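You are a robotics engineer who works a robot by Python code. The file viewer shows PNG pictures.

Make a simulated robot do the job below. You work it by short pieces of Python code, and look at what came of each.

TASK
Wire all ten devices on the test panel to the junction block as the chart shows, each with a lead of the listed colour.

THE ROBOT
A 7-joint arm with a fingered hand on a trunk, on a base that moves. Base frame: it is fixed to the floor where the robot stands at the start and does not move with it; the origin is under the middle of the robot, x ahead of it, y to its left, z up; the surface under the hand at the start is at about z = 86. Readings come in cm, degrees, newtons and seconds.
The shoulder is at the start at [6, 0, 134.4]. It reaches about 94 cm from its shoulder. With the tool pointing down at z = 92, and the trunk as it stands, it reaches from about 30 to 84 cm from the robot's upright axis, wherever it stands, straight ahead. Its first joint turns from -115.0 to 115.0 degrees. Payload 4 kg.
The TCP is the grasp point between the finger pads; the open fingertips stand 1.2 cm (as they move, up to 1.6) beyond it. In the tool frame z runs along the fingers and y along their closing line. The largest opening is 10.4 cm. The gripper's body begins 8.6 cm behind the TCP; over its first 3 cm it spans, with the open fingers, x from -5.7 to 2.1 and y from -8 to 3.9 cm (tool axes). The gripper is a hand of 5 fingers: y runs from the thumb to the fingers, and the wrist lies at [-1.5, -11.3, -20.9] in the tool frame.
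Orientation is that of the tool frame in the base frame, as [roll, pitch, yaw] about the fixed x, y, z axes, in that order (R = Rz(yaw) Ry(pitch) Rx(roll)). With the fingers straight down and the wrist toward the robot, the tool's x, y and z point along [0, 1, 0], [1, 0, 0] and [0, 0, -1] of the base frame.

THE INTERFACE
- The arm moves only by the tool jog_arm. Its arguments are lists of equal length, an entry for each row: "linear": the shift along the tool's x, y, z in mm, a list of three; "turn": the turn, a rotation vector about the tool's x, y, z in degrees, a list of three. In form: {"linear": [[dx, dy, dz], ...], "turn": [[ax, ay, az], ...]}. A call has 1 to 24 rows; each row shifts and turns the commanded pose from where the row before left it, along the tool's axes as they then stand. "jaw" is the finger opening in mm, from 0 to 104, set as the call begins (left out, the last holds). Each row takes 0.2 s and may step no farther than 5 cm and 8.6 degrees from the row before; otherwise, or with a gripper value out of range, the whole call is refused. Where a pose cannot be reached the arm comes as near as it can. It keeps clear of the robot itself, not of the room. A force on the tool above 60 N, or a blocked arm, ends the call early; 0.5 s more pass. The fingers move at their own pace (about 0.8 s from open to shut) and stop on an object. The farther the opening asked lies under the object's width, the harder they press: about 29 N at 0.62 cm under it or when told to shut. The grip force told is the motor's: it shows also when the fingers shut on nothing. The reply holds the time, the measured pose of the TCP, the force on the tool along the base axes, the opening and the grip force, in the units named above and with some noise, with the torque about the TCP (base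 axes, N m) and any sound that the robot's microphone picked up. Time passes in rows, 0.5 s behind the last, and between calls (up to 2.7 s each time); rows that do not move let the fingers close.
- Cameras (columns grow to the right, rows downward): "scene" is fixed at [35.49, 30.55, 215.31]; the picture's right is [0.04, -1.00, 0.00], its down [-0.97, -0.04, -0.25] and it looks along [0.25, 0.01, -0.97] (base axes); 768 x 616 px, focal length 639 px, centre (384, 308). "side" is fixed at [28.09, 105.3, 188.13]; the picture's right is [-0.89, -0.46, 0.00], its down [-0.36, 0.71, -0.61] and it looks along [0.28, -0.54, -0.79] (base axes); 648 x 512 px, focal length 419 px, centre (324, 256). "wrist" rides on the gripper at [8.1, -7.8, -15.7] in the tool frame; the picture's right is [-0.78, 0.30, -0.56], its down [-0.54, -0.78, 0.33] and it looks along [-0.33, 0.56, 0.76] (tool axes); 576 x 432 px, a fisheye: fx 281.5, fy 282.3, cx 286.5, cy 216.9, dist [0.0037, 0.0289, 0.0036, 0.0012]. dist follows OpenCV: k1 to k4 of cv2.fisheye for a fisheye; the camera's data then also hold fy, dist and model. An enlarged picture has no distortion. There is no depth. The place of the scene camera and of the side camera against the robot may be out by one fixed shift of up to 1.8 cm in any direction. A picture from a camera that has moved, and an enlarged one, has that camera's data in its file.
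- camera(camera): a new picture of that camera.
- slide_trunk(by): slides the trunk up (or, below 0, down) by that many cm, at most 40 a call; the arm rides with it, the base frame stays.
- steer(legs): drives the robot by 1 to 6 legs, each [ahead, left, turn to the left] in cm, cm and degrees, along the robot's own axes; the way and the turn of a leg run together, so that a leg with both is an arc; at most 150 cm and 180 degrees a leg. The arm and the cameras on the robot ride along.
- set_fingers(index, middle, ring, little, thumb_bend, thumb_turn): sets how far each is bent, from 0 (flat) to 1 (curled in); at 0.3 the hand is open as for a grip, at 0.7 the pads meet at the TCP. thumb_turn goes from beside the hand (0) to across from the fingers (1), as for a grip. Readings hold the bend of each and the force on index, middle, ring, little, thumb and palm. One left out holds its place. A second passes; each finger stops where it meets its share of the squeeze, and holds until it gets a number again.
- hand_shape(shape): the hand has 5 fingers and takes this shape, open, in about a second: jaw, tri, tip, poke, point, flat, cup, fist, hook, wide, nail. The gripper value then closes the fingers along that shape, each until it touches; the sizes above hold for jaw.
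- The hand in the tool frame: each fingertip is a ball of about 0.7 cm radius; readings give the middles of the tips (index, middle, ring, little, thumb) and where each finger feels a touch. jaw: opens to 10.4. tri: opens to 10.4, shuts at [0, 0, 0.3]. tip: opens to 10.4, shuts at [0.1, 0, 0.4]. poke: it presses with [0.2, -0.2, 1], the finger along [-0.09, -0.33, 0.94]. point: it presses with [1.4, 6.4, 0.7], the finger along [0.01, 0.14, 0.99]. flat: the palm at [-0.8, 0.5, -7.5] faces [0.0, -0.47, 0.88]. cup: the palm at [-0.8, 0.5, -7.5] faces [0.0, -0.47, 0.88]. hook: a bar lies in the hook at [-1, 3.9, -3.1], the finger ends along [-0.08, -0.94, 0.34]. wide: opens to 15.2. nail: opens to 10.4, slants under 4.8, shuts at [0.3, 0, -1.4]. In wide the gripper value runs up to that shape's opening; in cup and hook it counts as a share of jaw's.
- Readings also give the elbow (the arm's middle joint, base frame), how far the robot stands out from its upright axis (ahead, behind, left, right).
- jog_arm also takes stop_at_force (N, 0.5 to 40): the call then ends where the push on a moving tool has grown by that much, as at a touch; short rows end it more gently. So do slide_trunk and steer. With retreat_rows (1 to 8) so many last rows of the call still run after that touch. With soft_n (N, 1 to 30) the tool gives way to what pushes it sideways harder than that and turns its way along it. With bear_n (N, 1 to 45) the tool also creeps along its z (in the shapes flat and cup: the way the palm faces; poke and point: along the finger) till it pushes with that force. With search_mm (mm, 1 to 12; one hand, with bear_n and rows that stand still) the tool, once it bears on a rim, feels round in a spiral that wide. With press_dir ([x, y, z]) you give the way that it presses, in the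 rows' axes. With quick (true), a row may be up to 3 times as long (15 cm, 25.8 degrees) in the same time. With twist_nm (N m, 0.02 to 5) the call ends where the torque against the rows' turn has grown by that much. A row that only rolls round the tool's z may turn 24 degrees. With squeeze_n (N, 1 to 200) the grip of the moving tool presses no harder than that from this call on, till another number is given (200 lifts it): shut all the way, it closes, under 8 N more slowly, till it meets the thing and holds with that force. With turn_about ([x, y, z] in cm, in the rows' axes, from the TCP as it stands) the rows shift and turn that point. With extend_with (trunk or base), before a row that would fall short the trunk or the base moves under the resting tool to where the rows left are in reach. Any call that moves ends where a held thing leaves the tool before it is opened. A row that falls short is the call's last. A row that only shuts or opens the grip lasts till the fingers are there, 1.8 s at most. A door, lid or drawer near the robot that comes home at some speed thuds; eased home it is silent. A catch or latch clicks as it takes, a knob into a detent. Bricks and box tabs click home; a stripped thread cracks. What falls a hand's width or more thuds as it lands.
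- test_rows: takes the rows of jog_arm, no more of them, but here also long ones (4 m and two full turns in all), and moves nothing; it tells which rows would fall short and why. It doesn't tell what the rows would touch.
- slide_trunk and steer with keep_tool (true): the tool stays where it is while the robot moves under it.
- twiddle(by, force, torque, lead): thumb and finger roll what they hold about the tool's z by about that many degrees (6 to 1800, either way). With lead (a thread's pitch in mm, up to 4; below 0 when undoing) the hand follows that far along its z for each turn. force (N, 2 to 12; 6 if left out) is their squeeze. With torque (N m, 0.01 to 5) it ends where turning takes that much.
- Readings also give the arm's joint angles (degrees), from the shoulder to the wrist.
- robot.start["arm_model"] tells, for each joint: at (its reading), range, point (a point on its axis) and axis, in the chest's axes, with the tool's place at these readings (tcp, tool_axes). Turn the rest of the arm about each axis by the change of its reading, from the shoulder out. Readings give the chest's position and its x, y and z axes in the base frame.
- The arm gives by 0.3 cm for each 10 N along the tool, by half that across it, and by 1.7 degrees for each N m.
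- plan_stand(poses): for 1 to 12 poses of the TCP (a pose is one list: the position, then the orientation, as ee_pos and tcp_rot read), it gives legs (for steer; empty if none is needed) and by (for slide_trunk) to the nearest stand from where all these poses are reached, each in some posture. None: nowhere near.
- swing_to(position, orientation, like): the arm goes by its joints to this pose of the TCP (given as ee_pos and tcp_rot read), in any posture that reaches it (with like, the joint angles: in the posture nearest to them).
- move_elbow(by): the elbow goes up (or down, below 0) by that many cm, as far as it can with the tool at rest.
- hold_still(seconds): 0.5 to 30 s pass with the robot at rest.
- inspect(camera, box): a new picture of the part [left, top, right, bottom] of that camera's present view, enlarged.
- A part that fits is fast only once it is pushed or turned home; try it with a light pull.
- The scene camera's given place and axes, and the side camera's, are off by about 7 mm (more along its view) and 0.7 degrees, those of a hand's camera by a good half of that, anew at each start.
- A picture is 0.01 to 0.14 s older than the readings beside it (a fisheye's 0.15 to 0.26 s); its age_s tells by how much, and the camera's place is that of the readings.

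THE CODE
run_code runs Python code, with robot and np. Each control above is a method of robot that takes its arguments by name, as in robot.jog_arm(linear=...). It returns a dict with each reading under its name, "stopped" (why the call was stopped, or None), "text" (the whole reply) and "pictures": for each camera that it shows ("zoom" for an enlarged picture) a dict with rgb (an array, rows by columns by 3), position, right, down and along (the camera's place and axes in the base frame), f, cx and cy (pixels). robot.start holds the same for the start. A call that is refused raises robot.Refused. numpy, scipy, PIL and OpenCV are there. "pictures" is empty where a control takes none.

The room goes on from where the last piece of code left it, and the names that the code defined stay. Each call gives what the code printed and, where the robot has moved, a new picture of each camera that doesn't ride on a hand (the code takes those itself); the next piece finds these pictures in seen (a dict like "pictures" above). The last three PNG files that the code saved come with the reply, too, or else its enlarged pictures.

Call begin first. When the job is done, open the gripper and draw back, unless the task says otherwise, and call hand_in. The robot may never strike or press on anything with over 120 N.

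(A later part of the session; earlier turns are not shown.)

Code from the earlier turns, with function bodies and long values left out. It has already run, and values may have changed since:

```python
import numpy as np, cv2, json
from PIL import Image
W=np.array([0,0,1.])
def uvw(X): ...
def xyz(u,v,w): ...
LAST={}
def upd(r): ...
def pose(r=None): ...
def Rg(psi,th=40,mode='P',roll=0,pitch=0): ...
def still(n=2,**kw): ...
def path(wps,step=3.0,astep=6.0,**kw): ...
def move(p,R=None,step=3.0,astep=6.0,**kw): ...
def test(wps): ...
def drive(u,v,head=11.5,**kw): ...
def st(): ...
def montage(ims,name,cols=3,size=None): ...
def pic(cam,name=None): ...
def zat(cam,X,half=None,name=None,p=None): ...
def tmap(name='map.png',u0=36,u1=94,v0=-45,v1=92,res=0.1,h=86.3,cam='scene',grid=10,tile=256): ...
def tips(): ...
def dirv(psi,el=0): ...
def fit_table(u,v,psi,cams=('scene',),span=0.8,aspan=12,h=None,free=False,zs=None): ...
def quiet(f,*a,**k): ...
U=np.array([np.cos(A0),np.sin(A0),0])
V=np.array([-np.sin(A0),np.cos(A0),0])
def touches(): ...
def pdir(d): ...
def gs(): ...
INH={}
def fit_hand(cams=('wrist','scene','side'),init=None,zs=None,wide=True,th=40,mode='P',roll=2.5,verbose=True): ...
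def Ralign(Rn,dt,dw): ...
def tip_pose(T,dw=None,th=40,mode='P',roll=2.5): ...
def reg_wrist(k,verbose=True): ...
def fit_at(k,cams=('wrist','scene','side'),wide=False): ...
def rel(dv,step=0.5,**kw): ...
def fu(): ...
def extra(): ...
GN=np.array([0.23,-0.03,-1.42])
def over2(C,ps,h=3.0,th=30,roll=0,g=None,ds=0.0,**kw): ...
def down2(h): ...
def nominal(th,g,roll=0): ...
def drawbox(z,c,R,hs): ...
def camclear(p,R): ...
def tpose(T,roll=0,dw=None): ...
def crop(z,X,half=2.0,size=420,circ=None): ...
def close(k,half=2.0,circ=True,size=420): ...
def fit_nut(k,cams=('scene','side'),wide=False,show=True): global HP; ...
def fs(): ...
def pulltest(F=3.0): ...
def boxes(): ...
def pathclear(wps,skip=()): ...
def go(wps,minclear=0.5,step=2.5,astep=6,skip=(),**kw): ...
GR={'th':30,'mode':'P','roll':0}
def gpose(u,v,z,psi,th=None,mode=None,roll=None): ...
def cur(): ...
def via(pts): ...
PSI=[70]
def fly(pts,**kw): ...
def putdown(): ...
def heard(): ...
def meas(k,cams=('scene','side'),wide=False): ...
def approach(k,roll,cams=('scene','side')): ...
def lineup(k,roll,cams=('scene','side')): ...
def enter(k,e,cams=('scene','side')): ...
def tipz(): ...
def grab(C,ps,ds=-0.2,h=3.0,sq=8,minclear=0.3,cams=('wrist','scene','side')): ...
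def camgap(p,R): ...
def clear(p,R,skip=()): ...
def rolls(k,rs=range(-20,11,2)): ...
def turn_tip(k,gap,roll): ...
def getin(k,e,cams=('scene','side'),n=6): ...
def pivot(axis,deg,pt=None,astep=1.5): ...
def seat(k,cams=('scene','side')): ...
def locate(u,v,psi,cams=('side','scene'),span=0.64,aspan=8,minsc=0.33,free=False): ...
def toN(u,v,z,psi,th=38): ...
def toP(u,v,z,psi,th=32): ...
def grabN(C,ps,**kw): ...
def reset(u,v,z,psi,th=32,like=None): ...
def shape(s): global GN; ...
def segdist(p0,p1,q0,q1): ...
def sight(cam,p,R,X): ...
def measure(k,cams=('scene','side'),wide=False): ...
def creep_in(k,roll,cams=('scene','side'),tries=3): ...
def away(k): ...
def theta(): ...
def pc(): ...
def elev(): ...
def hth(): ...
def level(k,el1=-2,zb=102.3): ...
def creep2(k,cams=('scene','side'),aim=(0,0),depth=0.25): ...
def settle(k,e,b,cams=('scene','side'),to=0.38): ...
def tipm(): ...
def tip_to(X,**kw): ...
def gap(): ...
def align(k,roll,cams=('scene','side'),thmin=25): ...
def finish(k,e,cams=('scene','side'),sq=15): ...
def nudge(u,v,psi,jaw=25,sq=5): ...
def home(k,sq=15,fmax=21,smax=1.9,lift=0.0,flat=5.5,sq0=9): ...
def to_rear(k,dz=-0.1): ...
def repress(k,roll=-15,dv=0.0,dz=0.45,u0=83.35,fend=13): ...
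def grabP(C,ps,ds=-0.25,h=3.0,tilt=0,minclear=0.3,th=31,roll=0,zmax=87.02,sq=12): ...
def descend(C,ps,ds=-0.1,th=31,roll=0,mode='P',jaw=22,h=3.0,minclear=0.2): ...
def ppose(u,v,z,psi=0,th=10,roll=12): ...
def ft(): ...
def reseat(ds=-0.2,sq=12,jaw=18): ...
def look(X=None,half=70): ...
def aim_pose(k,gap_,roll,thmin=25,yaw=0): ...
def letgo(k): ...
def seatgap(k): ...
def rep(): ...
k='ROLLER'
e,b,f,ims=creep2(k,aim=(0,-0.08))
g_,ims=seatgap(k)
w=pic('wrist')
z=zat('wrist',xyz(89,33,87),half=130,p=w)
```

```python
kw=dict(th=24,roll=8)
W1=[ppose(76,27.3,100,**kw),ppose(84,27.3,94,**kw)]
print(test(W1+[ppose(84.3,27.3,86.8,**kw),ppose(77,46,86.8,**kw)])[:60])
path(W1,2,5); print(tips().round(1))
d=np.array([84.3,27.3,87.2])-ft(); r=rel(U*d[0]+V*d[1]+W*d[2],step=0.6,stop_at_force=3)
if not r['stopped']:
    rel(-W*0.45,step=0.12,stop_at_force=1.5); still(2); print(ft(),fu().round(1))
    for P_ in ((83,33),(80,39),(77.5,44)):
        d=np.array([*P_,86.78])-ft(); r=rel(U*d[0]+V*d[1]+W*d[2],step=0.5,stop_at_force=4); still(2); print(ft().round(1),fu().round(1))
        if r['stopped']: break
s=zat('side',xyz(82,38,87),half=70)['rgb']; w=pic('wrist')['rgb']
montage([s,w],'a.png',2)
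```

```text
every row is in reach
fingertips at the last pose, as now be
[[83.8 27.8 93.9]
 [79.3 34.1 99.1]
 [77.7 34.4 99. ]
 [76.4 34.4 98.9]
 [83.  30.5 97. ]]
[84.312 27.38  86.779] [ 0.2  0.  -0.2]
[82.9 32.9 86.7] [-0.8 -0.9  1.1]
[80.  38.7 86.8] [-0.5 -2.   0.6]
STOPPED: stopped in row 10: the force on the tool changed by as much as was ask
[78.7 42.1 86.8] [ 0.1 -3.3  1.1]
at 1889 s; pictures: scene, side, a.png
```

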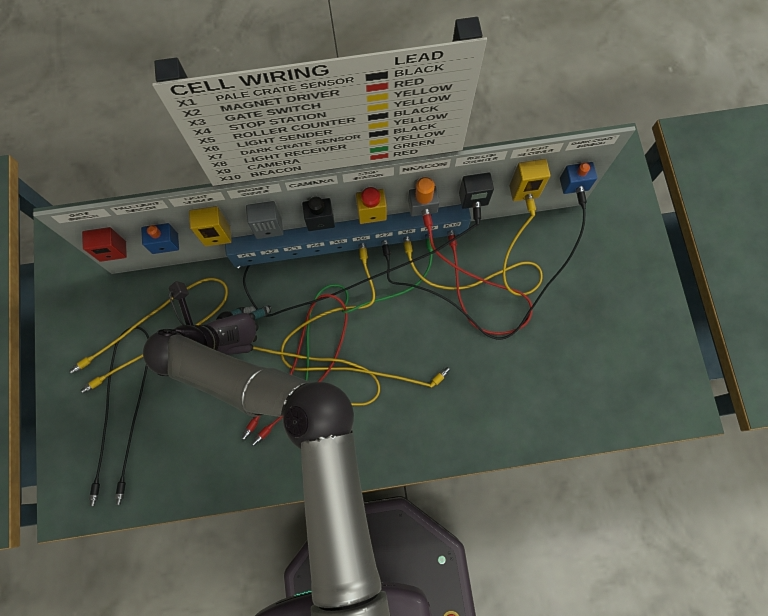

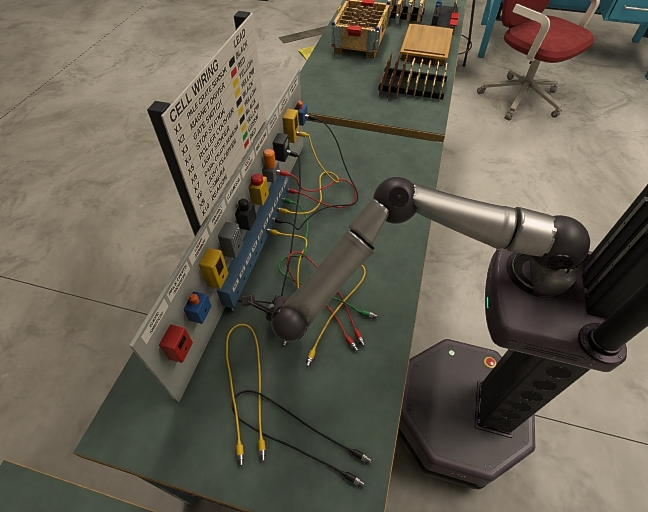

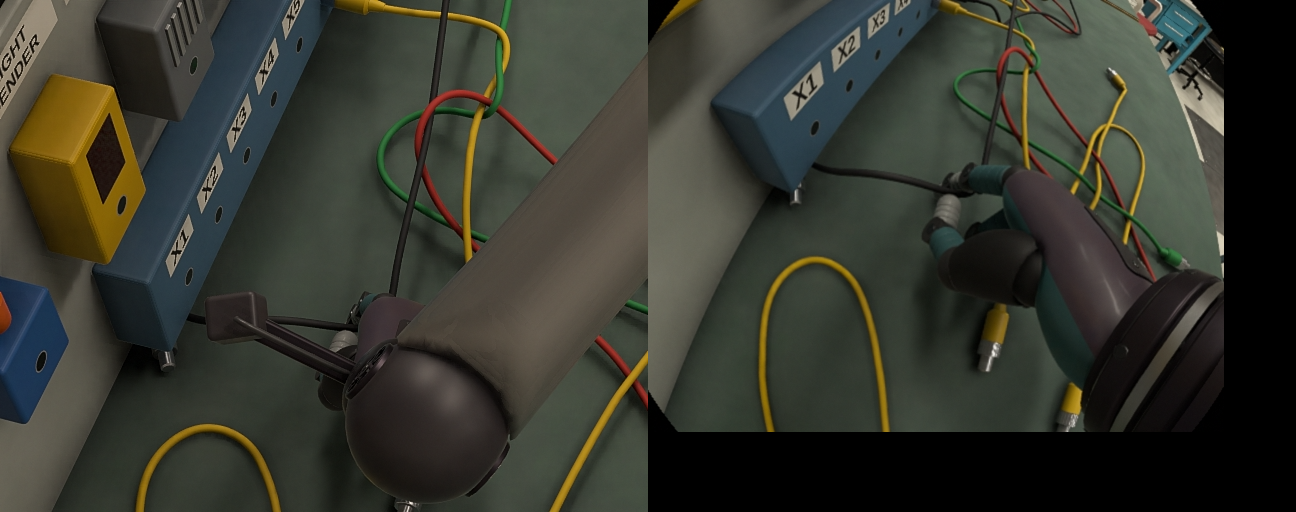

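```python
for P_ in ((77,39.5),(74.3,38.5)):
    d=np.array([*P_,86.78])-ft(); r=rel(U*d[0]+V*d[1]+W*d[2],step=0.4,stop_at_force=5); still(2); print(ft().round(1),fu().round(1))
s=zat('side',xyz(82,38,87),half=70)['rgb']
rel(W*0.6,step=0.1); rel(W*1.5-V*0.7,step=0.3); rel(W*5,step=1)
seat('ROLLER'); seat('X6')
move(*ppose(62,30,102,**kw),step=2.5)
raw=tmap('map.png',62,94,14,60,0.04)
Image.fromarray(s).save('a.png')
```

```text
[76.6 39.6 86.7] [-0.   0.  -0.4]
[74.3 38.7 86.9] [ 0.  -0.6 -0. ]
  seat ROLLER gap 0.10 score 0.20
  seat X6 gap 0.04 score 0.54
at 1900 s; pictures: scene, side, map.png, a.png
```

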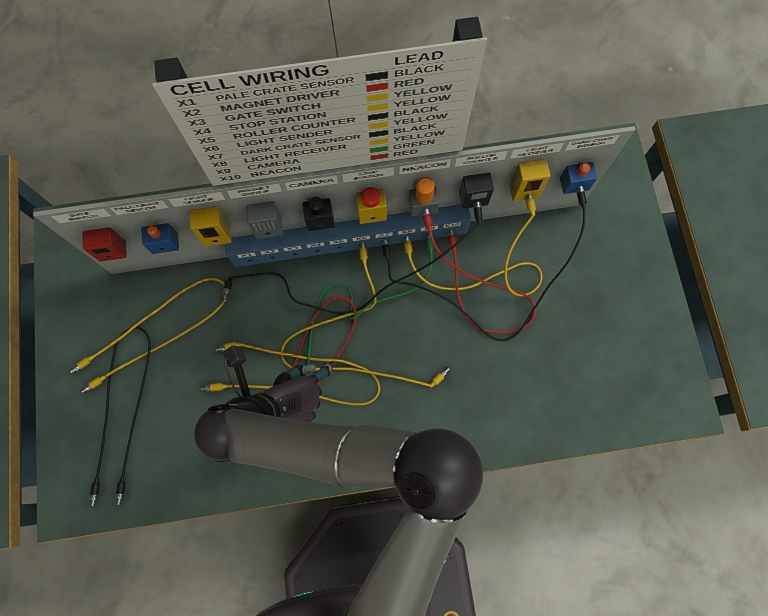

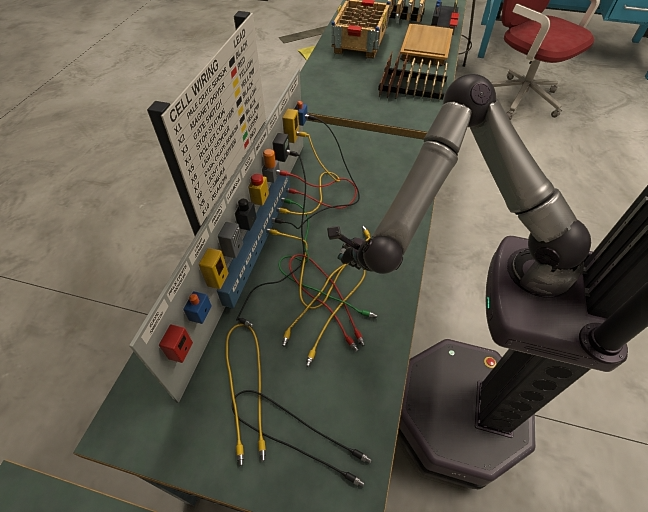

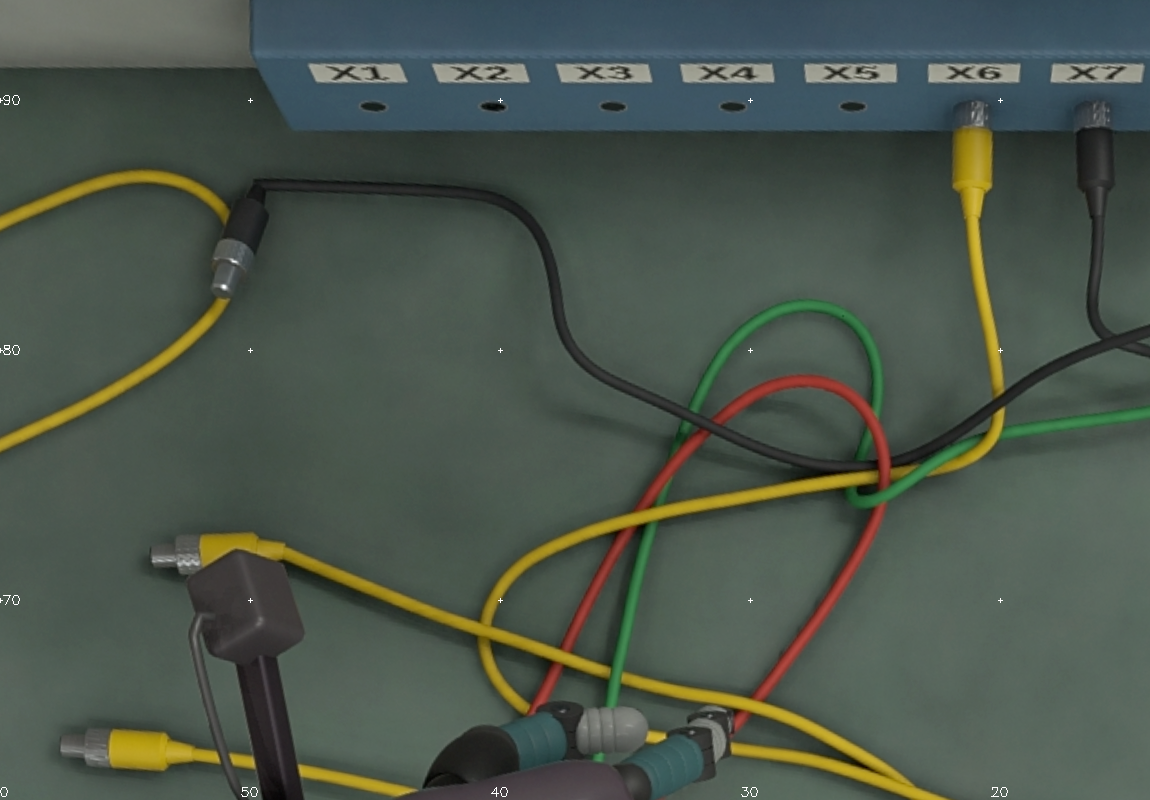

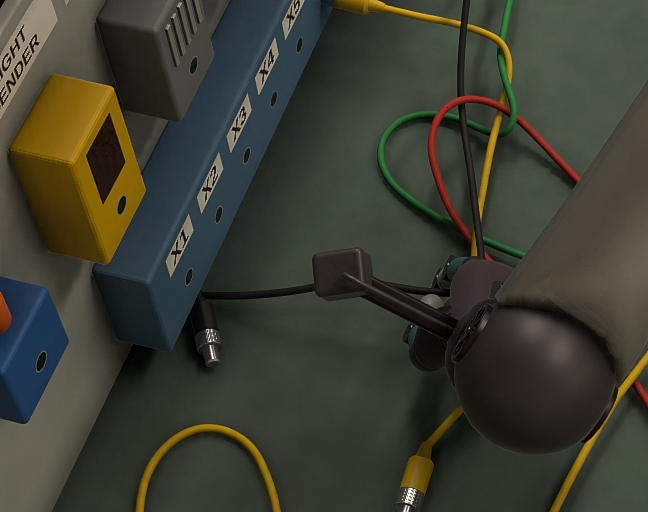

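```python
shape('nail'); GR.update(mode='P',th=31,roll=0); PSI[0]=0
toP(62,28,104,60,th=10)
(C,ps,el,ims0),s=quiet(fit_table,84.6,50.2,160,('side','scene'),span=0.8,aspan=10,h=87.0,free=True); print(s); c=uvw(C)
GR.update(th=-20)
W1=via([(72,42,100,120),(c[0],c[1],96,ps),(c[0],c[1],87,ps)]); print(pathclear(W1),test(W1))
W2=[gpose(81,47,87.7,125,th=-5),gpose(79,45,87.7,95,th=28)]; print(pathclear(W1+W2),test(W1+W2)[:80])
montage(ims0,'a.png',2)
```

```text
plug [84.433 49.796 86.77 ] psi 172.3 el 5.6 score 0.30

(0.4, 'liM', 'LSEND') every row is in reach
fingertips at the last pose, as now bent (base frame): [[72.4, 68.1, 87.1], [72.5, 65.6, 90.5], [73.8, 65.4, 91.8], [74.6, 65.3, 92.9], [72.7, 63.8, 87.1]]
(-0.4, 'li2', 'block') every row is in reach
fingertips at the last pose, as now bent (base frame): [[7
at 1908 s; pictures: scene, side, a.png
```

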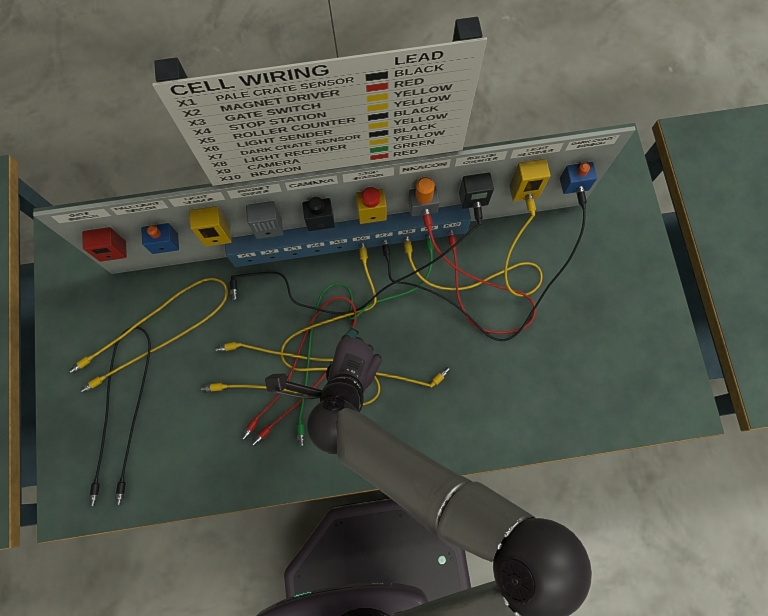

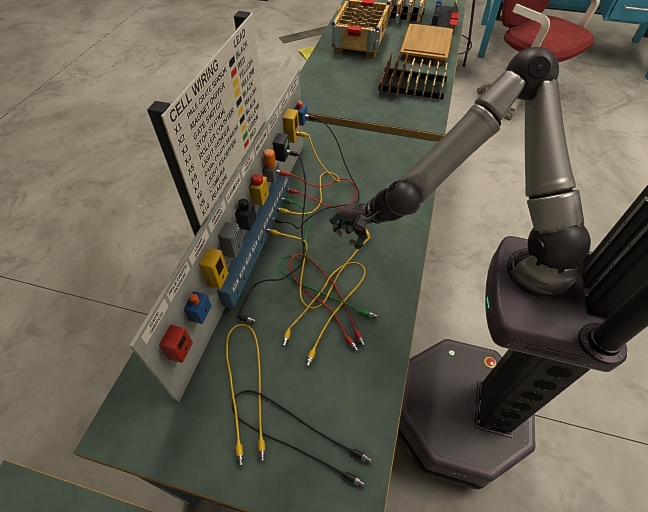

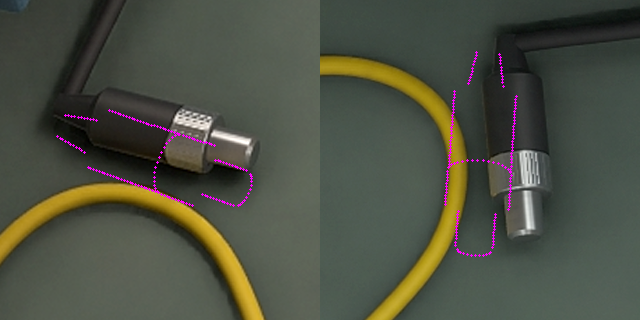

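```python
C,ps,ims0=locate(84.9,48.7,183,span=0.8,aspan=10); c=uvw(C)
GR.update(th=-28,roll=0); still(3,jaw=20)
hp=min(ps,178)
W1=via([(72,42,100,120),(80,c[1],92,hp),(c[0]-0.1,c[1],89.3,hp)]); print(pathclear(W1),test(W1)[:40])
W2=[gpose(81,47,87.7,165,th=-28),gpose(79,46,87.7,125,th=-5),gpose(78.5,45,87.7,95,th=28)]; print(pathclear([gpose(c[0],c[1],87,hp)]+W2),test(W1+W2)[:80])
go(W1,step=1.5,minclear=0.5); PSI[0]=hp; st()
r=rel(-W*(tipz()-87.4),step=0.5,stop_at_force=4)
for i in range(2):
    r=still(4,bear_n=3,press_dir=pdir(-W))
    if tipz()<86.93: break
print(tips()[[0,4]].round(2),r['finger forces'],fu().round(1))
montage(ims0+look(),'a.png',3)
```

```text
plug [84.674 48.995 86.65 ] psi 179.4 el 0.0 score 0.48
(1.8, 'li', 'block') every row is in reach
fingertips at the 
(1.0, 'li', 'block') every row is in reach
fingertips at the last pose, as now bent (base frame): [[6
tcp [85.256 48.863 87.96 ] rot [-180.0, 27.8, -170.4] q [-4.8, 73.6, 5.8, 55.2, 57.1, 34.1, -136.8] F [-0.4, 0.3, 0.0] w 2.05 base (array([ 9.925, 30.559]), 11.4) elb [ 49.258  32.607 129.32 ]
[[84.63 50.63 87.09]
 [84.5  47.18 87.23]] [0.1, 0.0, 0.0, 0.1, 0.1, 0.1] [-0.   0.2  2.8]
at 1921 s; pictures: scene, side, a.png
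```

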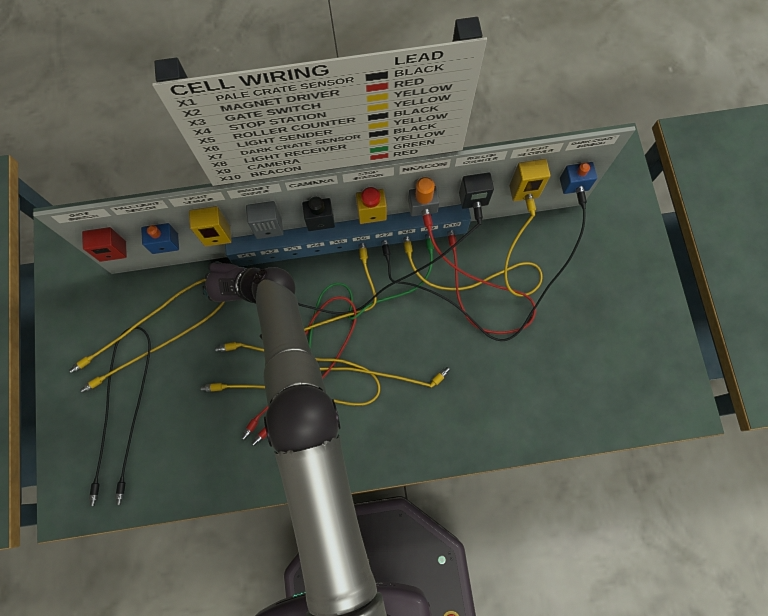

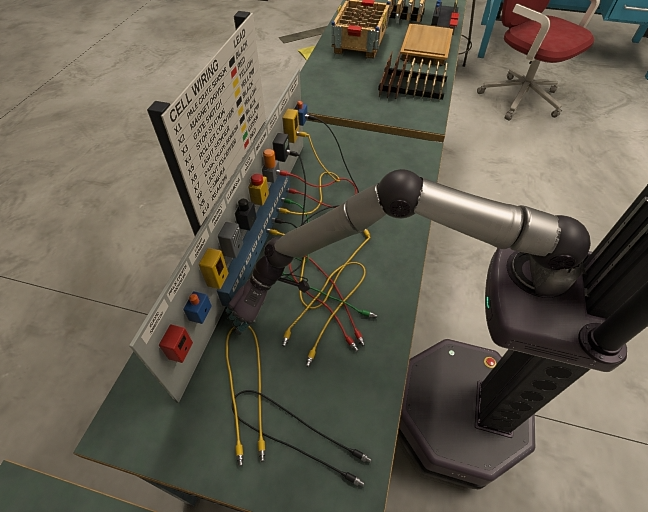

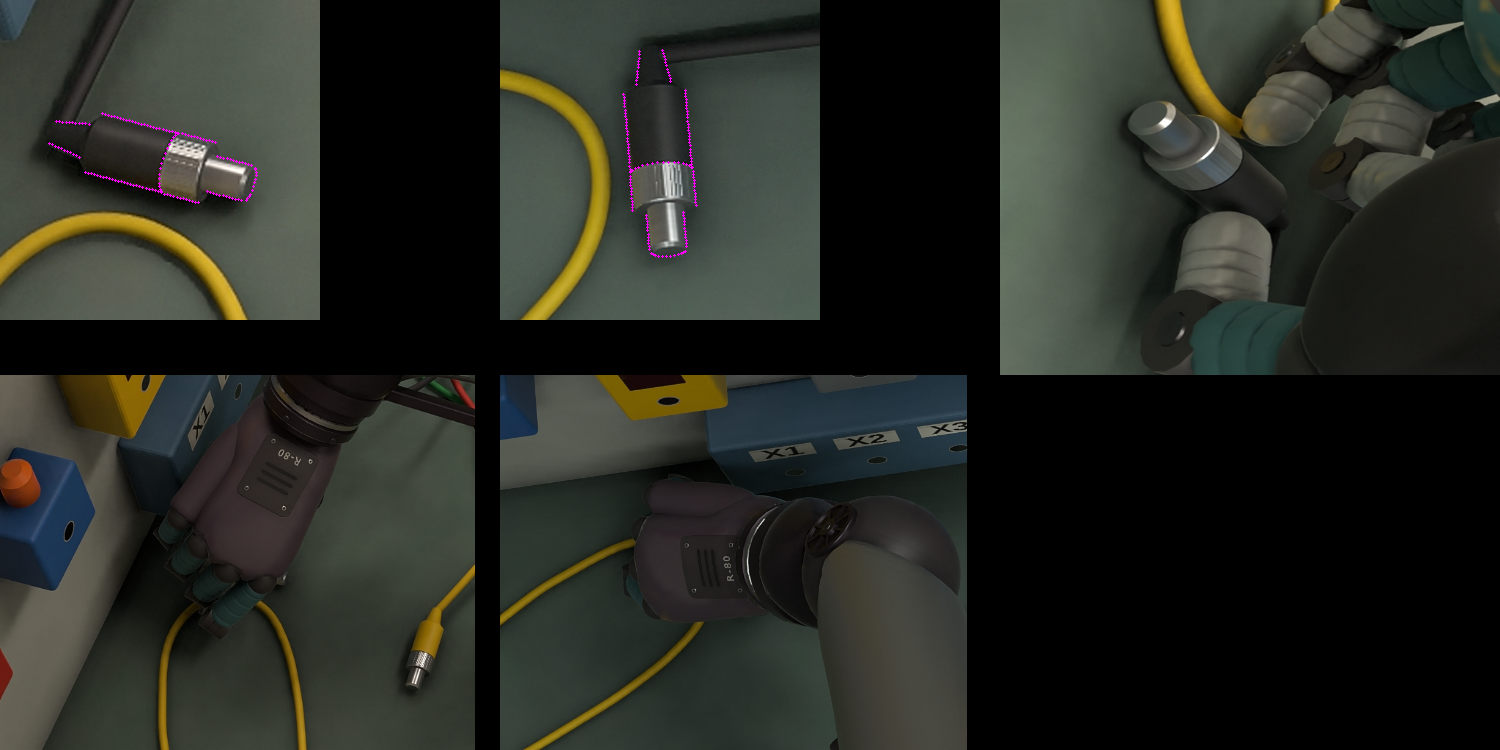

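```python
r=still(8,bear_n=3,press_dir=pdir(-W),jaw=0,squeeze_n=6); print('closed',tips()[[0,4]].round(2),round(gap(),2),r['finger forces'])
rel(W*0.7,step=0.35); still(2); print(round(gap(),2),LAST['finger forces'],cur())
if min(LAST['finger forces'][0],LAST['finger forces'][4])<1: raise RuntimeError('not held')
W2=[gpose(81,47,87.7,165,th=-28),gpose(79.3,46,87.6,130,th=-12),gpose(78.5,45.5,87.5,110,th=8),gpose(78.5,45,87.5,95,th=26)]
go(W2,step=0.6,astep=3,minclear=0.5); GR.update(th=26,roll=0); PSI[0]=95; still(2)
print(round(gap(),2),LAST['finger forces'],fu().round(1),tips()[[0,4]].round(2))
montage(look(),'a.png',3)
```

```text
closed [[84.53 50.34 87.11]
 [84.26 47.75 87.26]] 2.61 [3.7, 0.1, 0.0, 0.0, 3.3, 0.1]
2.53 [3.6, 0.1, 0.1, 0.0, 3.7, 0.0] (array([84.674, 49.097, 87.78 ]), np.float64(177.74944431017764))
1.35 [5.3, 0.0, 0.0, 0.0, 3.7, 0.1] [-1.3  0.9  6.5] [[79.04 45.15 88.25]
 [77.73 44.83 88.12]]
at 1934 s; pictures: scene, side, a.png
```

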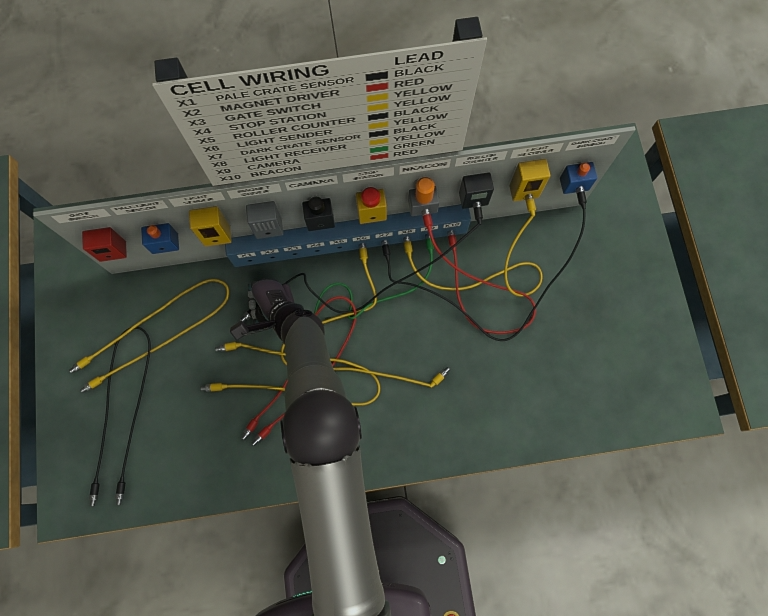

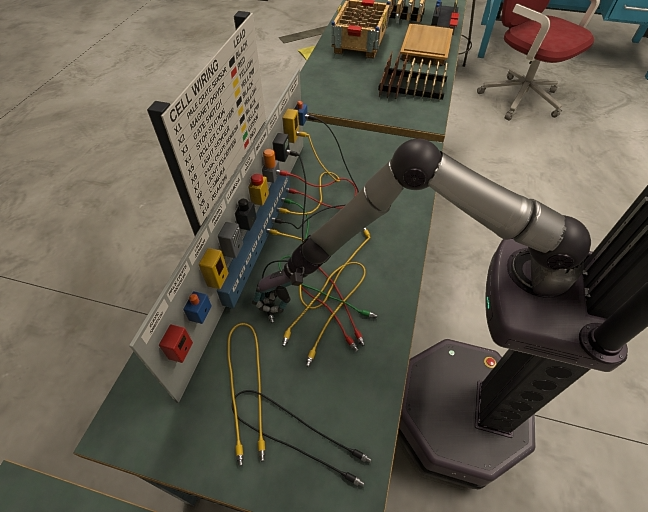

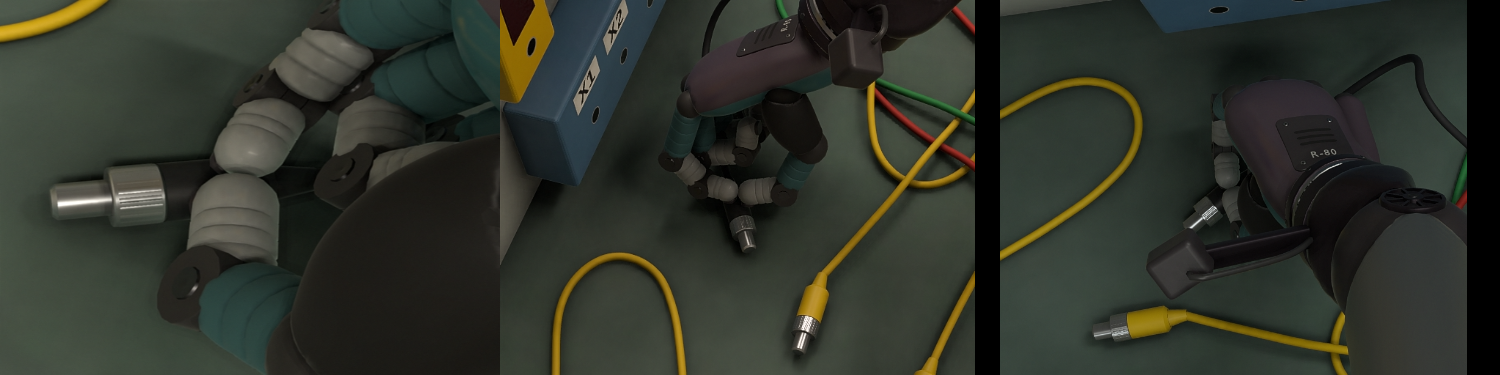

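```python
rel(W*1.0,step=0.08); still(2); rel(W*5,step=1); still(4,jaw=25,squeeze_n=8)
fly([(70,34,102,95)],step=2)
raw=tmap('map.png',62,94,14,60,0.04)
```

```text
STOPPED: stopped in row 10: the held thing left the tool; the commanded pose is
at 1943 s; pictures: scene, side, map.png
```

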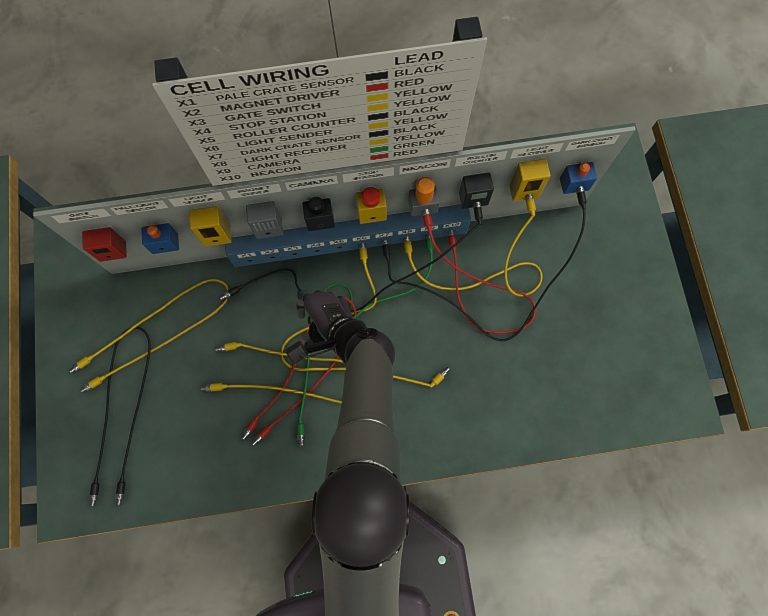

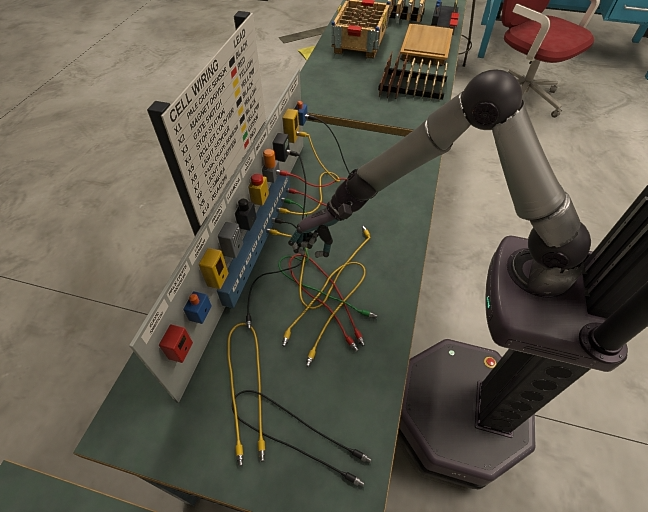

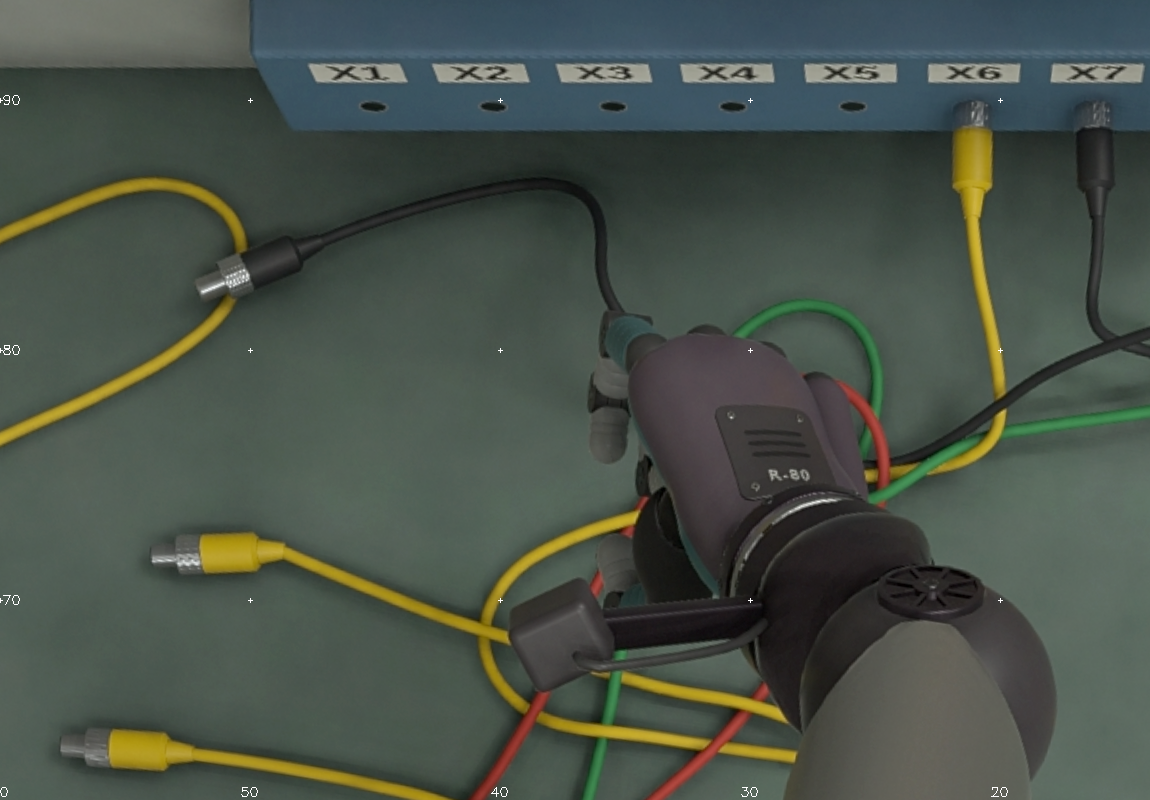

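```python
(C,ps,el,ims0),s=quiet(fit_table,83.4,49.1,113,('side','scene'),span=0.6,aspan=8,h=86.85,free=True); print(s); c=uvw(C)
for th in (-30,-38,-45):
    for hp in (105,113,120):
        print(th,hp,clear(*gpose(c[0],c[1],86.85,hp,th=th)),clear(*gpose(c[0]-0.3,c[1],89.5,hp,th=th)))
montage(ims0,'a.png',2)
```

```text
plug [83.36  49.005 86.832] psi 115.0 el 7.2 score 0.51

-30 105 (-0.5, 'li2', 'block') (-0.2, 'li2', 'block')
-30 113 (-0.2, 'li2', 'block') (-0.0, 'li2', 'block')
-30 120 (0.2, 'li2', 'block') (0.3, 'li2', 'block')
-38 105 (0.2, 'li2', 'block') (0.4, 'li2', 'block')
-38 113 (0.7, 'li2', 'block') (0.8, 'li2', 'block')
-38 120 (1.1, 'li2', 'block') (1.2, 'li2', 'block')
-45 105 (1.0, 'li2', 'block') (1.1, 'li2', 'block')
-45 113 (1.5, 'li2', 'block') (1.6, 'li2', 'block')
-45 120 (1.7, 'li', 'block') (2.0, 'li', 'block')
at 1943 s; pictures: a.png
```

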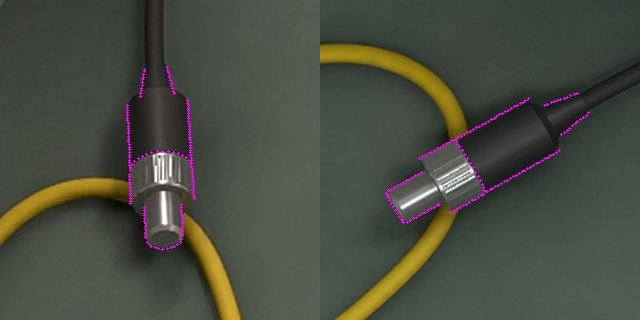

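```python
still(3,jaw=21); GR.update(th=-42,roll=0)
c=uvw(C+dirv(ps)*-0.3)
W1=[gpose(74,44,102,105,th=-5),gpose(79,48,96,115,th=-42),gpose(c[0]-0.2,c[1],89.5,115)]
print(pathclear(W1),test(W1)[:40])
go(W1,step=1.5,minclear=0.5); PSI[0]=115; st()
r=tip_to([c[0],c[1],87.4],step=0.5,stop_at_force=4)
for i in range(3):
    r=still(4,bear_n=3,press_dir=pdir(-W))
    if tipz()<86.93: break
print(tips()[[0,4]].round(2),r['finger forces'],fu().round(1))
if tipz()<87.1:
    r=still(7,bear_n=3,press_dir=pdir(-W),jaw=0,squeeze_n=6); print('closed',tips()[[0,4]].round(2),round(gap(),2),r['finger forces'],touches())
montage(look(),'a.png',3)
```

```text
(1.0, 'li2', 'block') every row is in reach
fingertips at the 
tcp [84.005 47.713 88.41 ] rot [-179.8, 42.0, 126.5] q [-54.6, 91.0, -64.0, 63.8, 48.7, 15.1, -21.3] F [-0.3, 0.0, -0.7] w 2.05 base (array([ 9.925, 30.559]), 11.4) elb [ 36.672  58.903 119.36 ]
[[85.13 49.48 86.85]
 [81.74 48.07 86.99]] [0.9, 0.1, 0.1, 0.0, 2.3, 0.0] [-0.6  0.1  1. ]
closed [[84.49 49.32 86.81]
 [82.2  48.42 86.95]] 2.46 [7.3, 0.0, 0.1, 0.1, 4.7, 0.0] ['touch: [[0.41, 0.71, -1.19], -, -, -, [0.21, -0.74, -1.61]]']
at 1953 s; pictures: scene, side, a.png
```

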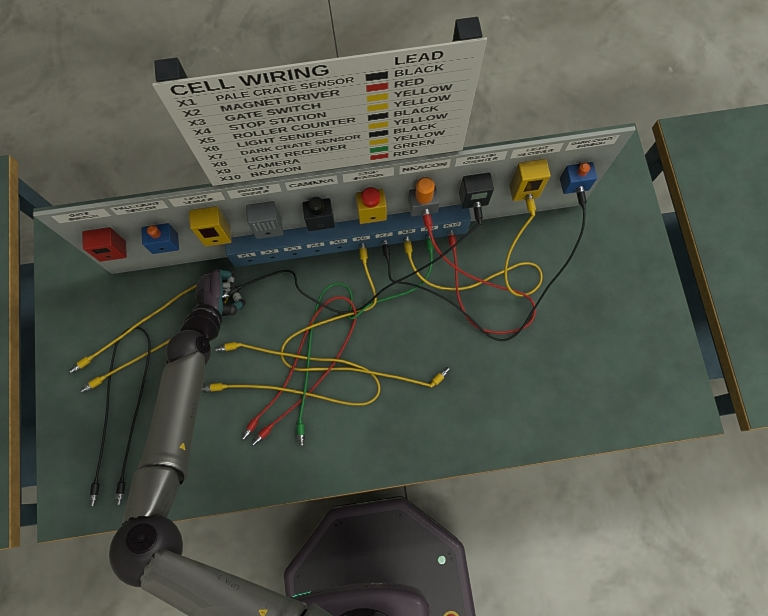

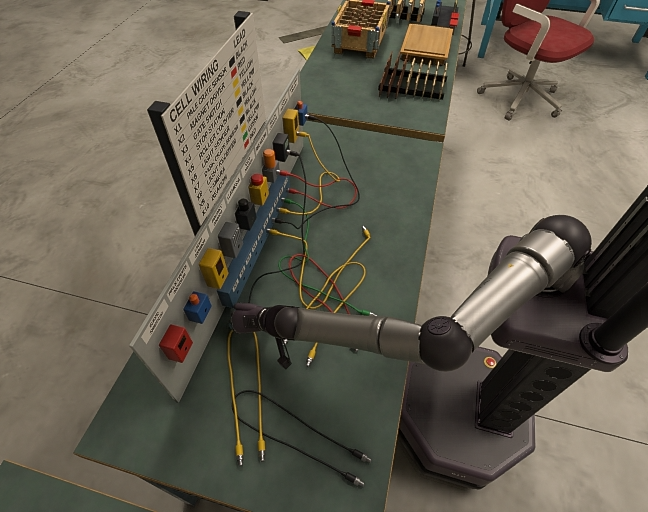

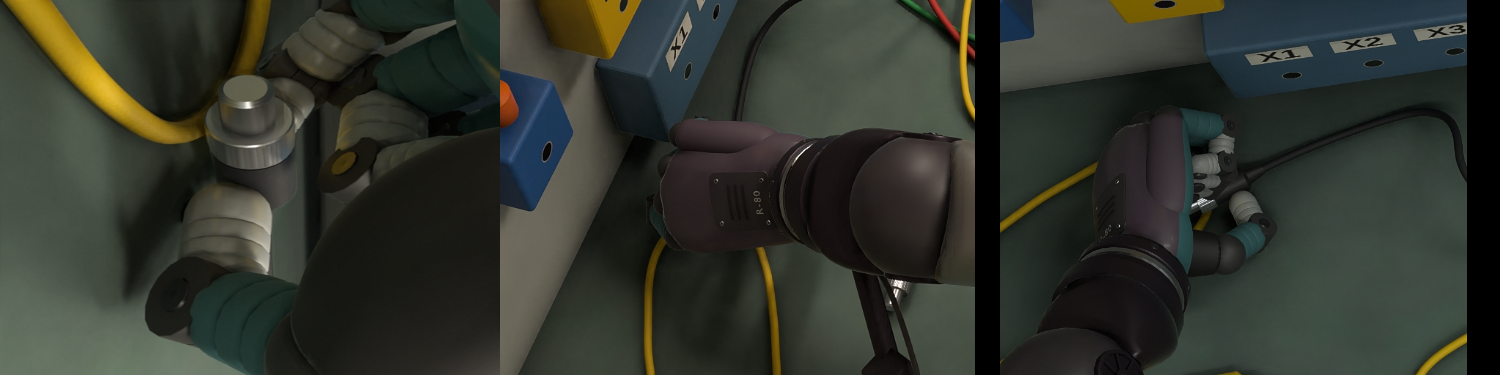

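```python
rel(W*0.8,step=0.3); g,_=cur()
go([gpose(80.5,46,g[2],112),gpose(78.6,45,g[2],103)],step=0.5,astep=3,minclear=0.5); PSI[0]=103
still(2,jaw=0,squeeze_n=4); print(round(gap(),2),LAST['finger forces'])
rel(-W*(tipz()-87.1),step=0.2,stop_at_force=2)
def press(n=3,F=2): 
    r=still(n,bear_n=F,press_dir=pdir(-W)); return r
press(4)
Lv=np.cross(W,dirv(103))
while hth_:=True:
    R=pose()[1]; th=np.degrees(np.arctan2(R[:,2]@dirv(103),-R[2,2]))
    print('th %.0f'%th,tips()[[0,4],2].round(2),round(gap(),2),LAST['finger forces'][0],LAST['finger forces'][4],fu().round(1))
    if th>27 or gap()<2.25: break
    pivot(-Lv,min(12,29-th),astep=3); press(3)
GR.update(th=th); st()
montage(look(),'a.png',3)
```

```text
2.59 [2.8, 0.0, 0.0, 0.0, 2.7, 0.0]
th -42 [86.76 86.86] 2.59 4.0 3.9 [ 0.2 -0.4 -0. ]
th -30 [86.61 86.83] 2.56 3.1 3.5 [0.3 0.7 1.7]
th -18 [86.64 86.8 ] 2.67 5.8 3.3 [ 0.2 -0.7  1.7]
th -6 [86.74 86.92] 2.67 4.5 2.7 [ 0.4 -0.6  2.6]
th 6 [86.76 86.93] 2.57 4.4 4.2 [-0.2  0.1  1.5]
th 18 [86.63 86.79] 2.66 3.1 4.1 [ 0.2 -0.3  2.6]
th 29 [86.78 86.87] 2.51 2.8 2.8 [0.  0.  1.1]
tcp [78.606 45.527 85.37 ] rot [179.6, -29.3, 114.9] q [18.8, 77.5, 34.9, 72.0, 35.3, 11.3, -54.5] F [0.6, -0.3, -0.1] w 1.0 base (array([ 9.925, 30.559]), 11.4) elb [ 48.114  19.26  127.34 ]
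at 1978 s; pictures: scene, side, a.png
```

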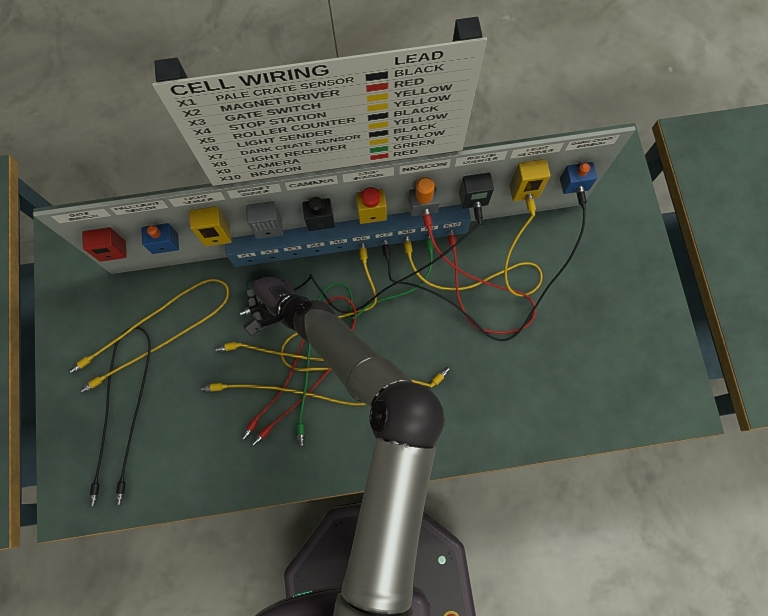

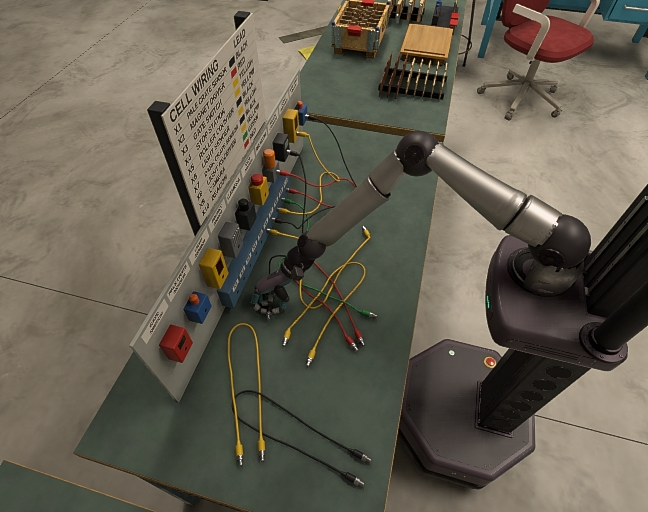

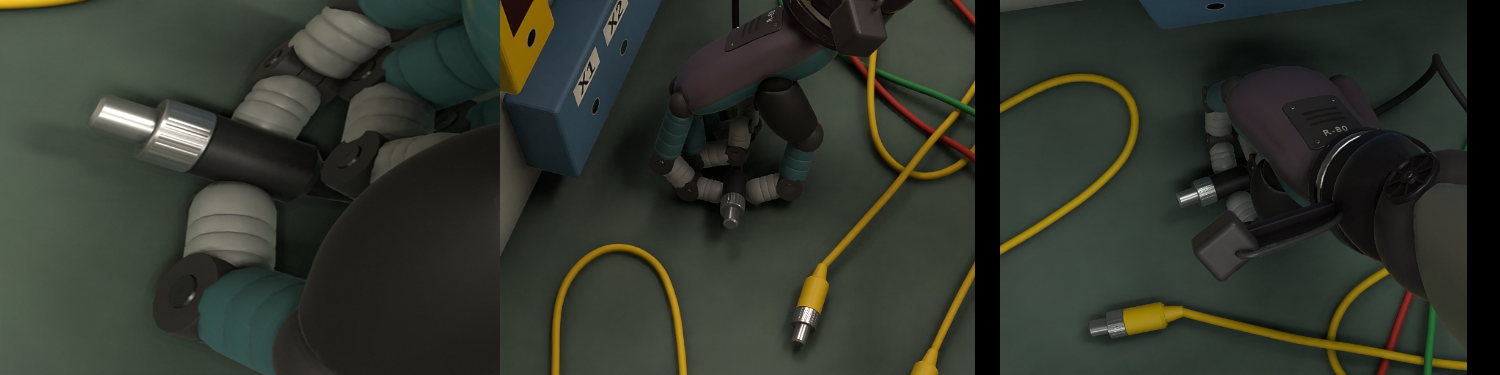

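```python
Rn=Rg(0,29,'P',0); INH['d']=Rn.T@(U*np.cos(0.3)+W*np.sin(0.3)); INH['c']=GN+Rn.T@(U*0.2+W*0.3)
ims=fit_hand(init=(INH['c'],INH['d'])); print(theta(),pc(),tipm(),touches())
montage(ims,'a.png',3)
```

```text
in hand c [ 0.389  0.105 -1.811] d [ 0.938 -0.048  0.344] tip [77.966 48.037 87.646] psi 105.8 el 9.2 [0.32, 0.59, 0.54]
20.12222081979112 [78.821 45.016 87.14 ] [78.529 44.954 86.825] ['touch: [[0.33, 0.62, -1.59], -, -, -, [0.24, -0.84, -1.63]]']
at 1978 s; pictures: a.png
```

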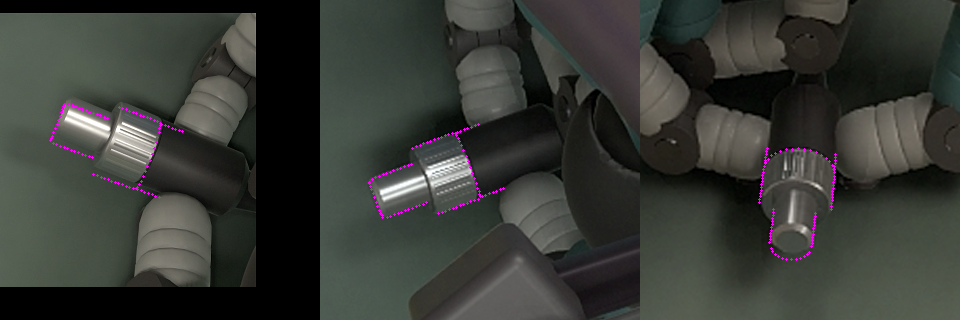

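```python
still(3,jaw=0,squeeze_n=8)
rel(W*2.0,step=0.5); print(round(gap(),2),LAST['finger forces'])
GR.update(th=31,roll=0)
fly([(77,43,91,60),(78,40,90,20),(81,39,89,0)],step=0.8); still(2); rep()
ims=fit_hand(init=(INH['c'],INH['d'])); print(theta(),pc(),tipm(),touches())
print(rolls('X5',range(-21,6,3)))
montage(ims,'a.png',3)
```

```text
2.51 [2.8, 0.0, 0.0, 0.1, 2.7, 0.1]
[81.  38.9 89.1] [-0.1  0.2 -0.4] 2.6 2.9 2.51
in hand c [ 0.291 -0.19  -1.61 ] d [ 0.934 -0.095  0.343] tip [84.062 39.312 89.937] psi 5.3 el 10.9 [0.38, 0.54, 0.31]
20.180075009941795 [80.952 39.026 89.338] [80.947 39.031 89.248] ['touch: [[0.27, 0.58, -1.47], -, -, -, [0.35, -0.76, -1.62]]']
[(-21, -1.99, 0.2), (-18, -2.06, 0.2), (-15, -2.05, 0.2), (-12, -2.05, 0.2), (-9, -2.05, 0.2), (-6, -1.59, 0.2), (-3, -0.86, 0.2), (0, -0.02, 0.2), (3, 0.05, 0.1)]
at 1986 s; pictures: scene, side, a.png
```

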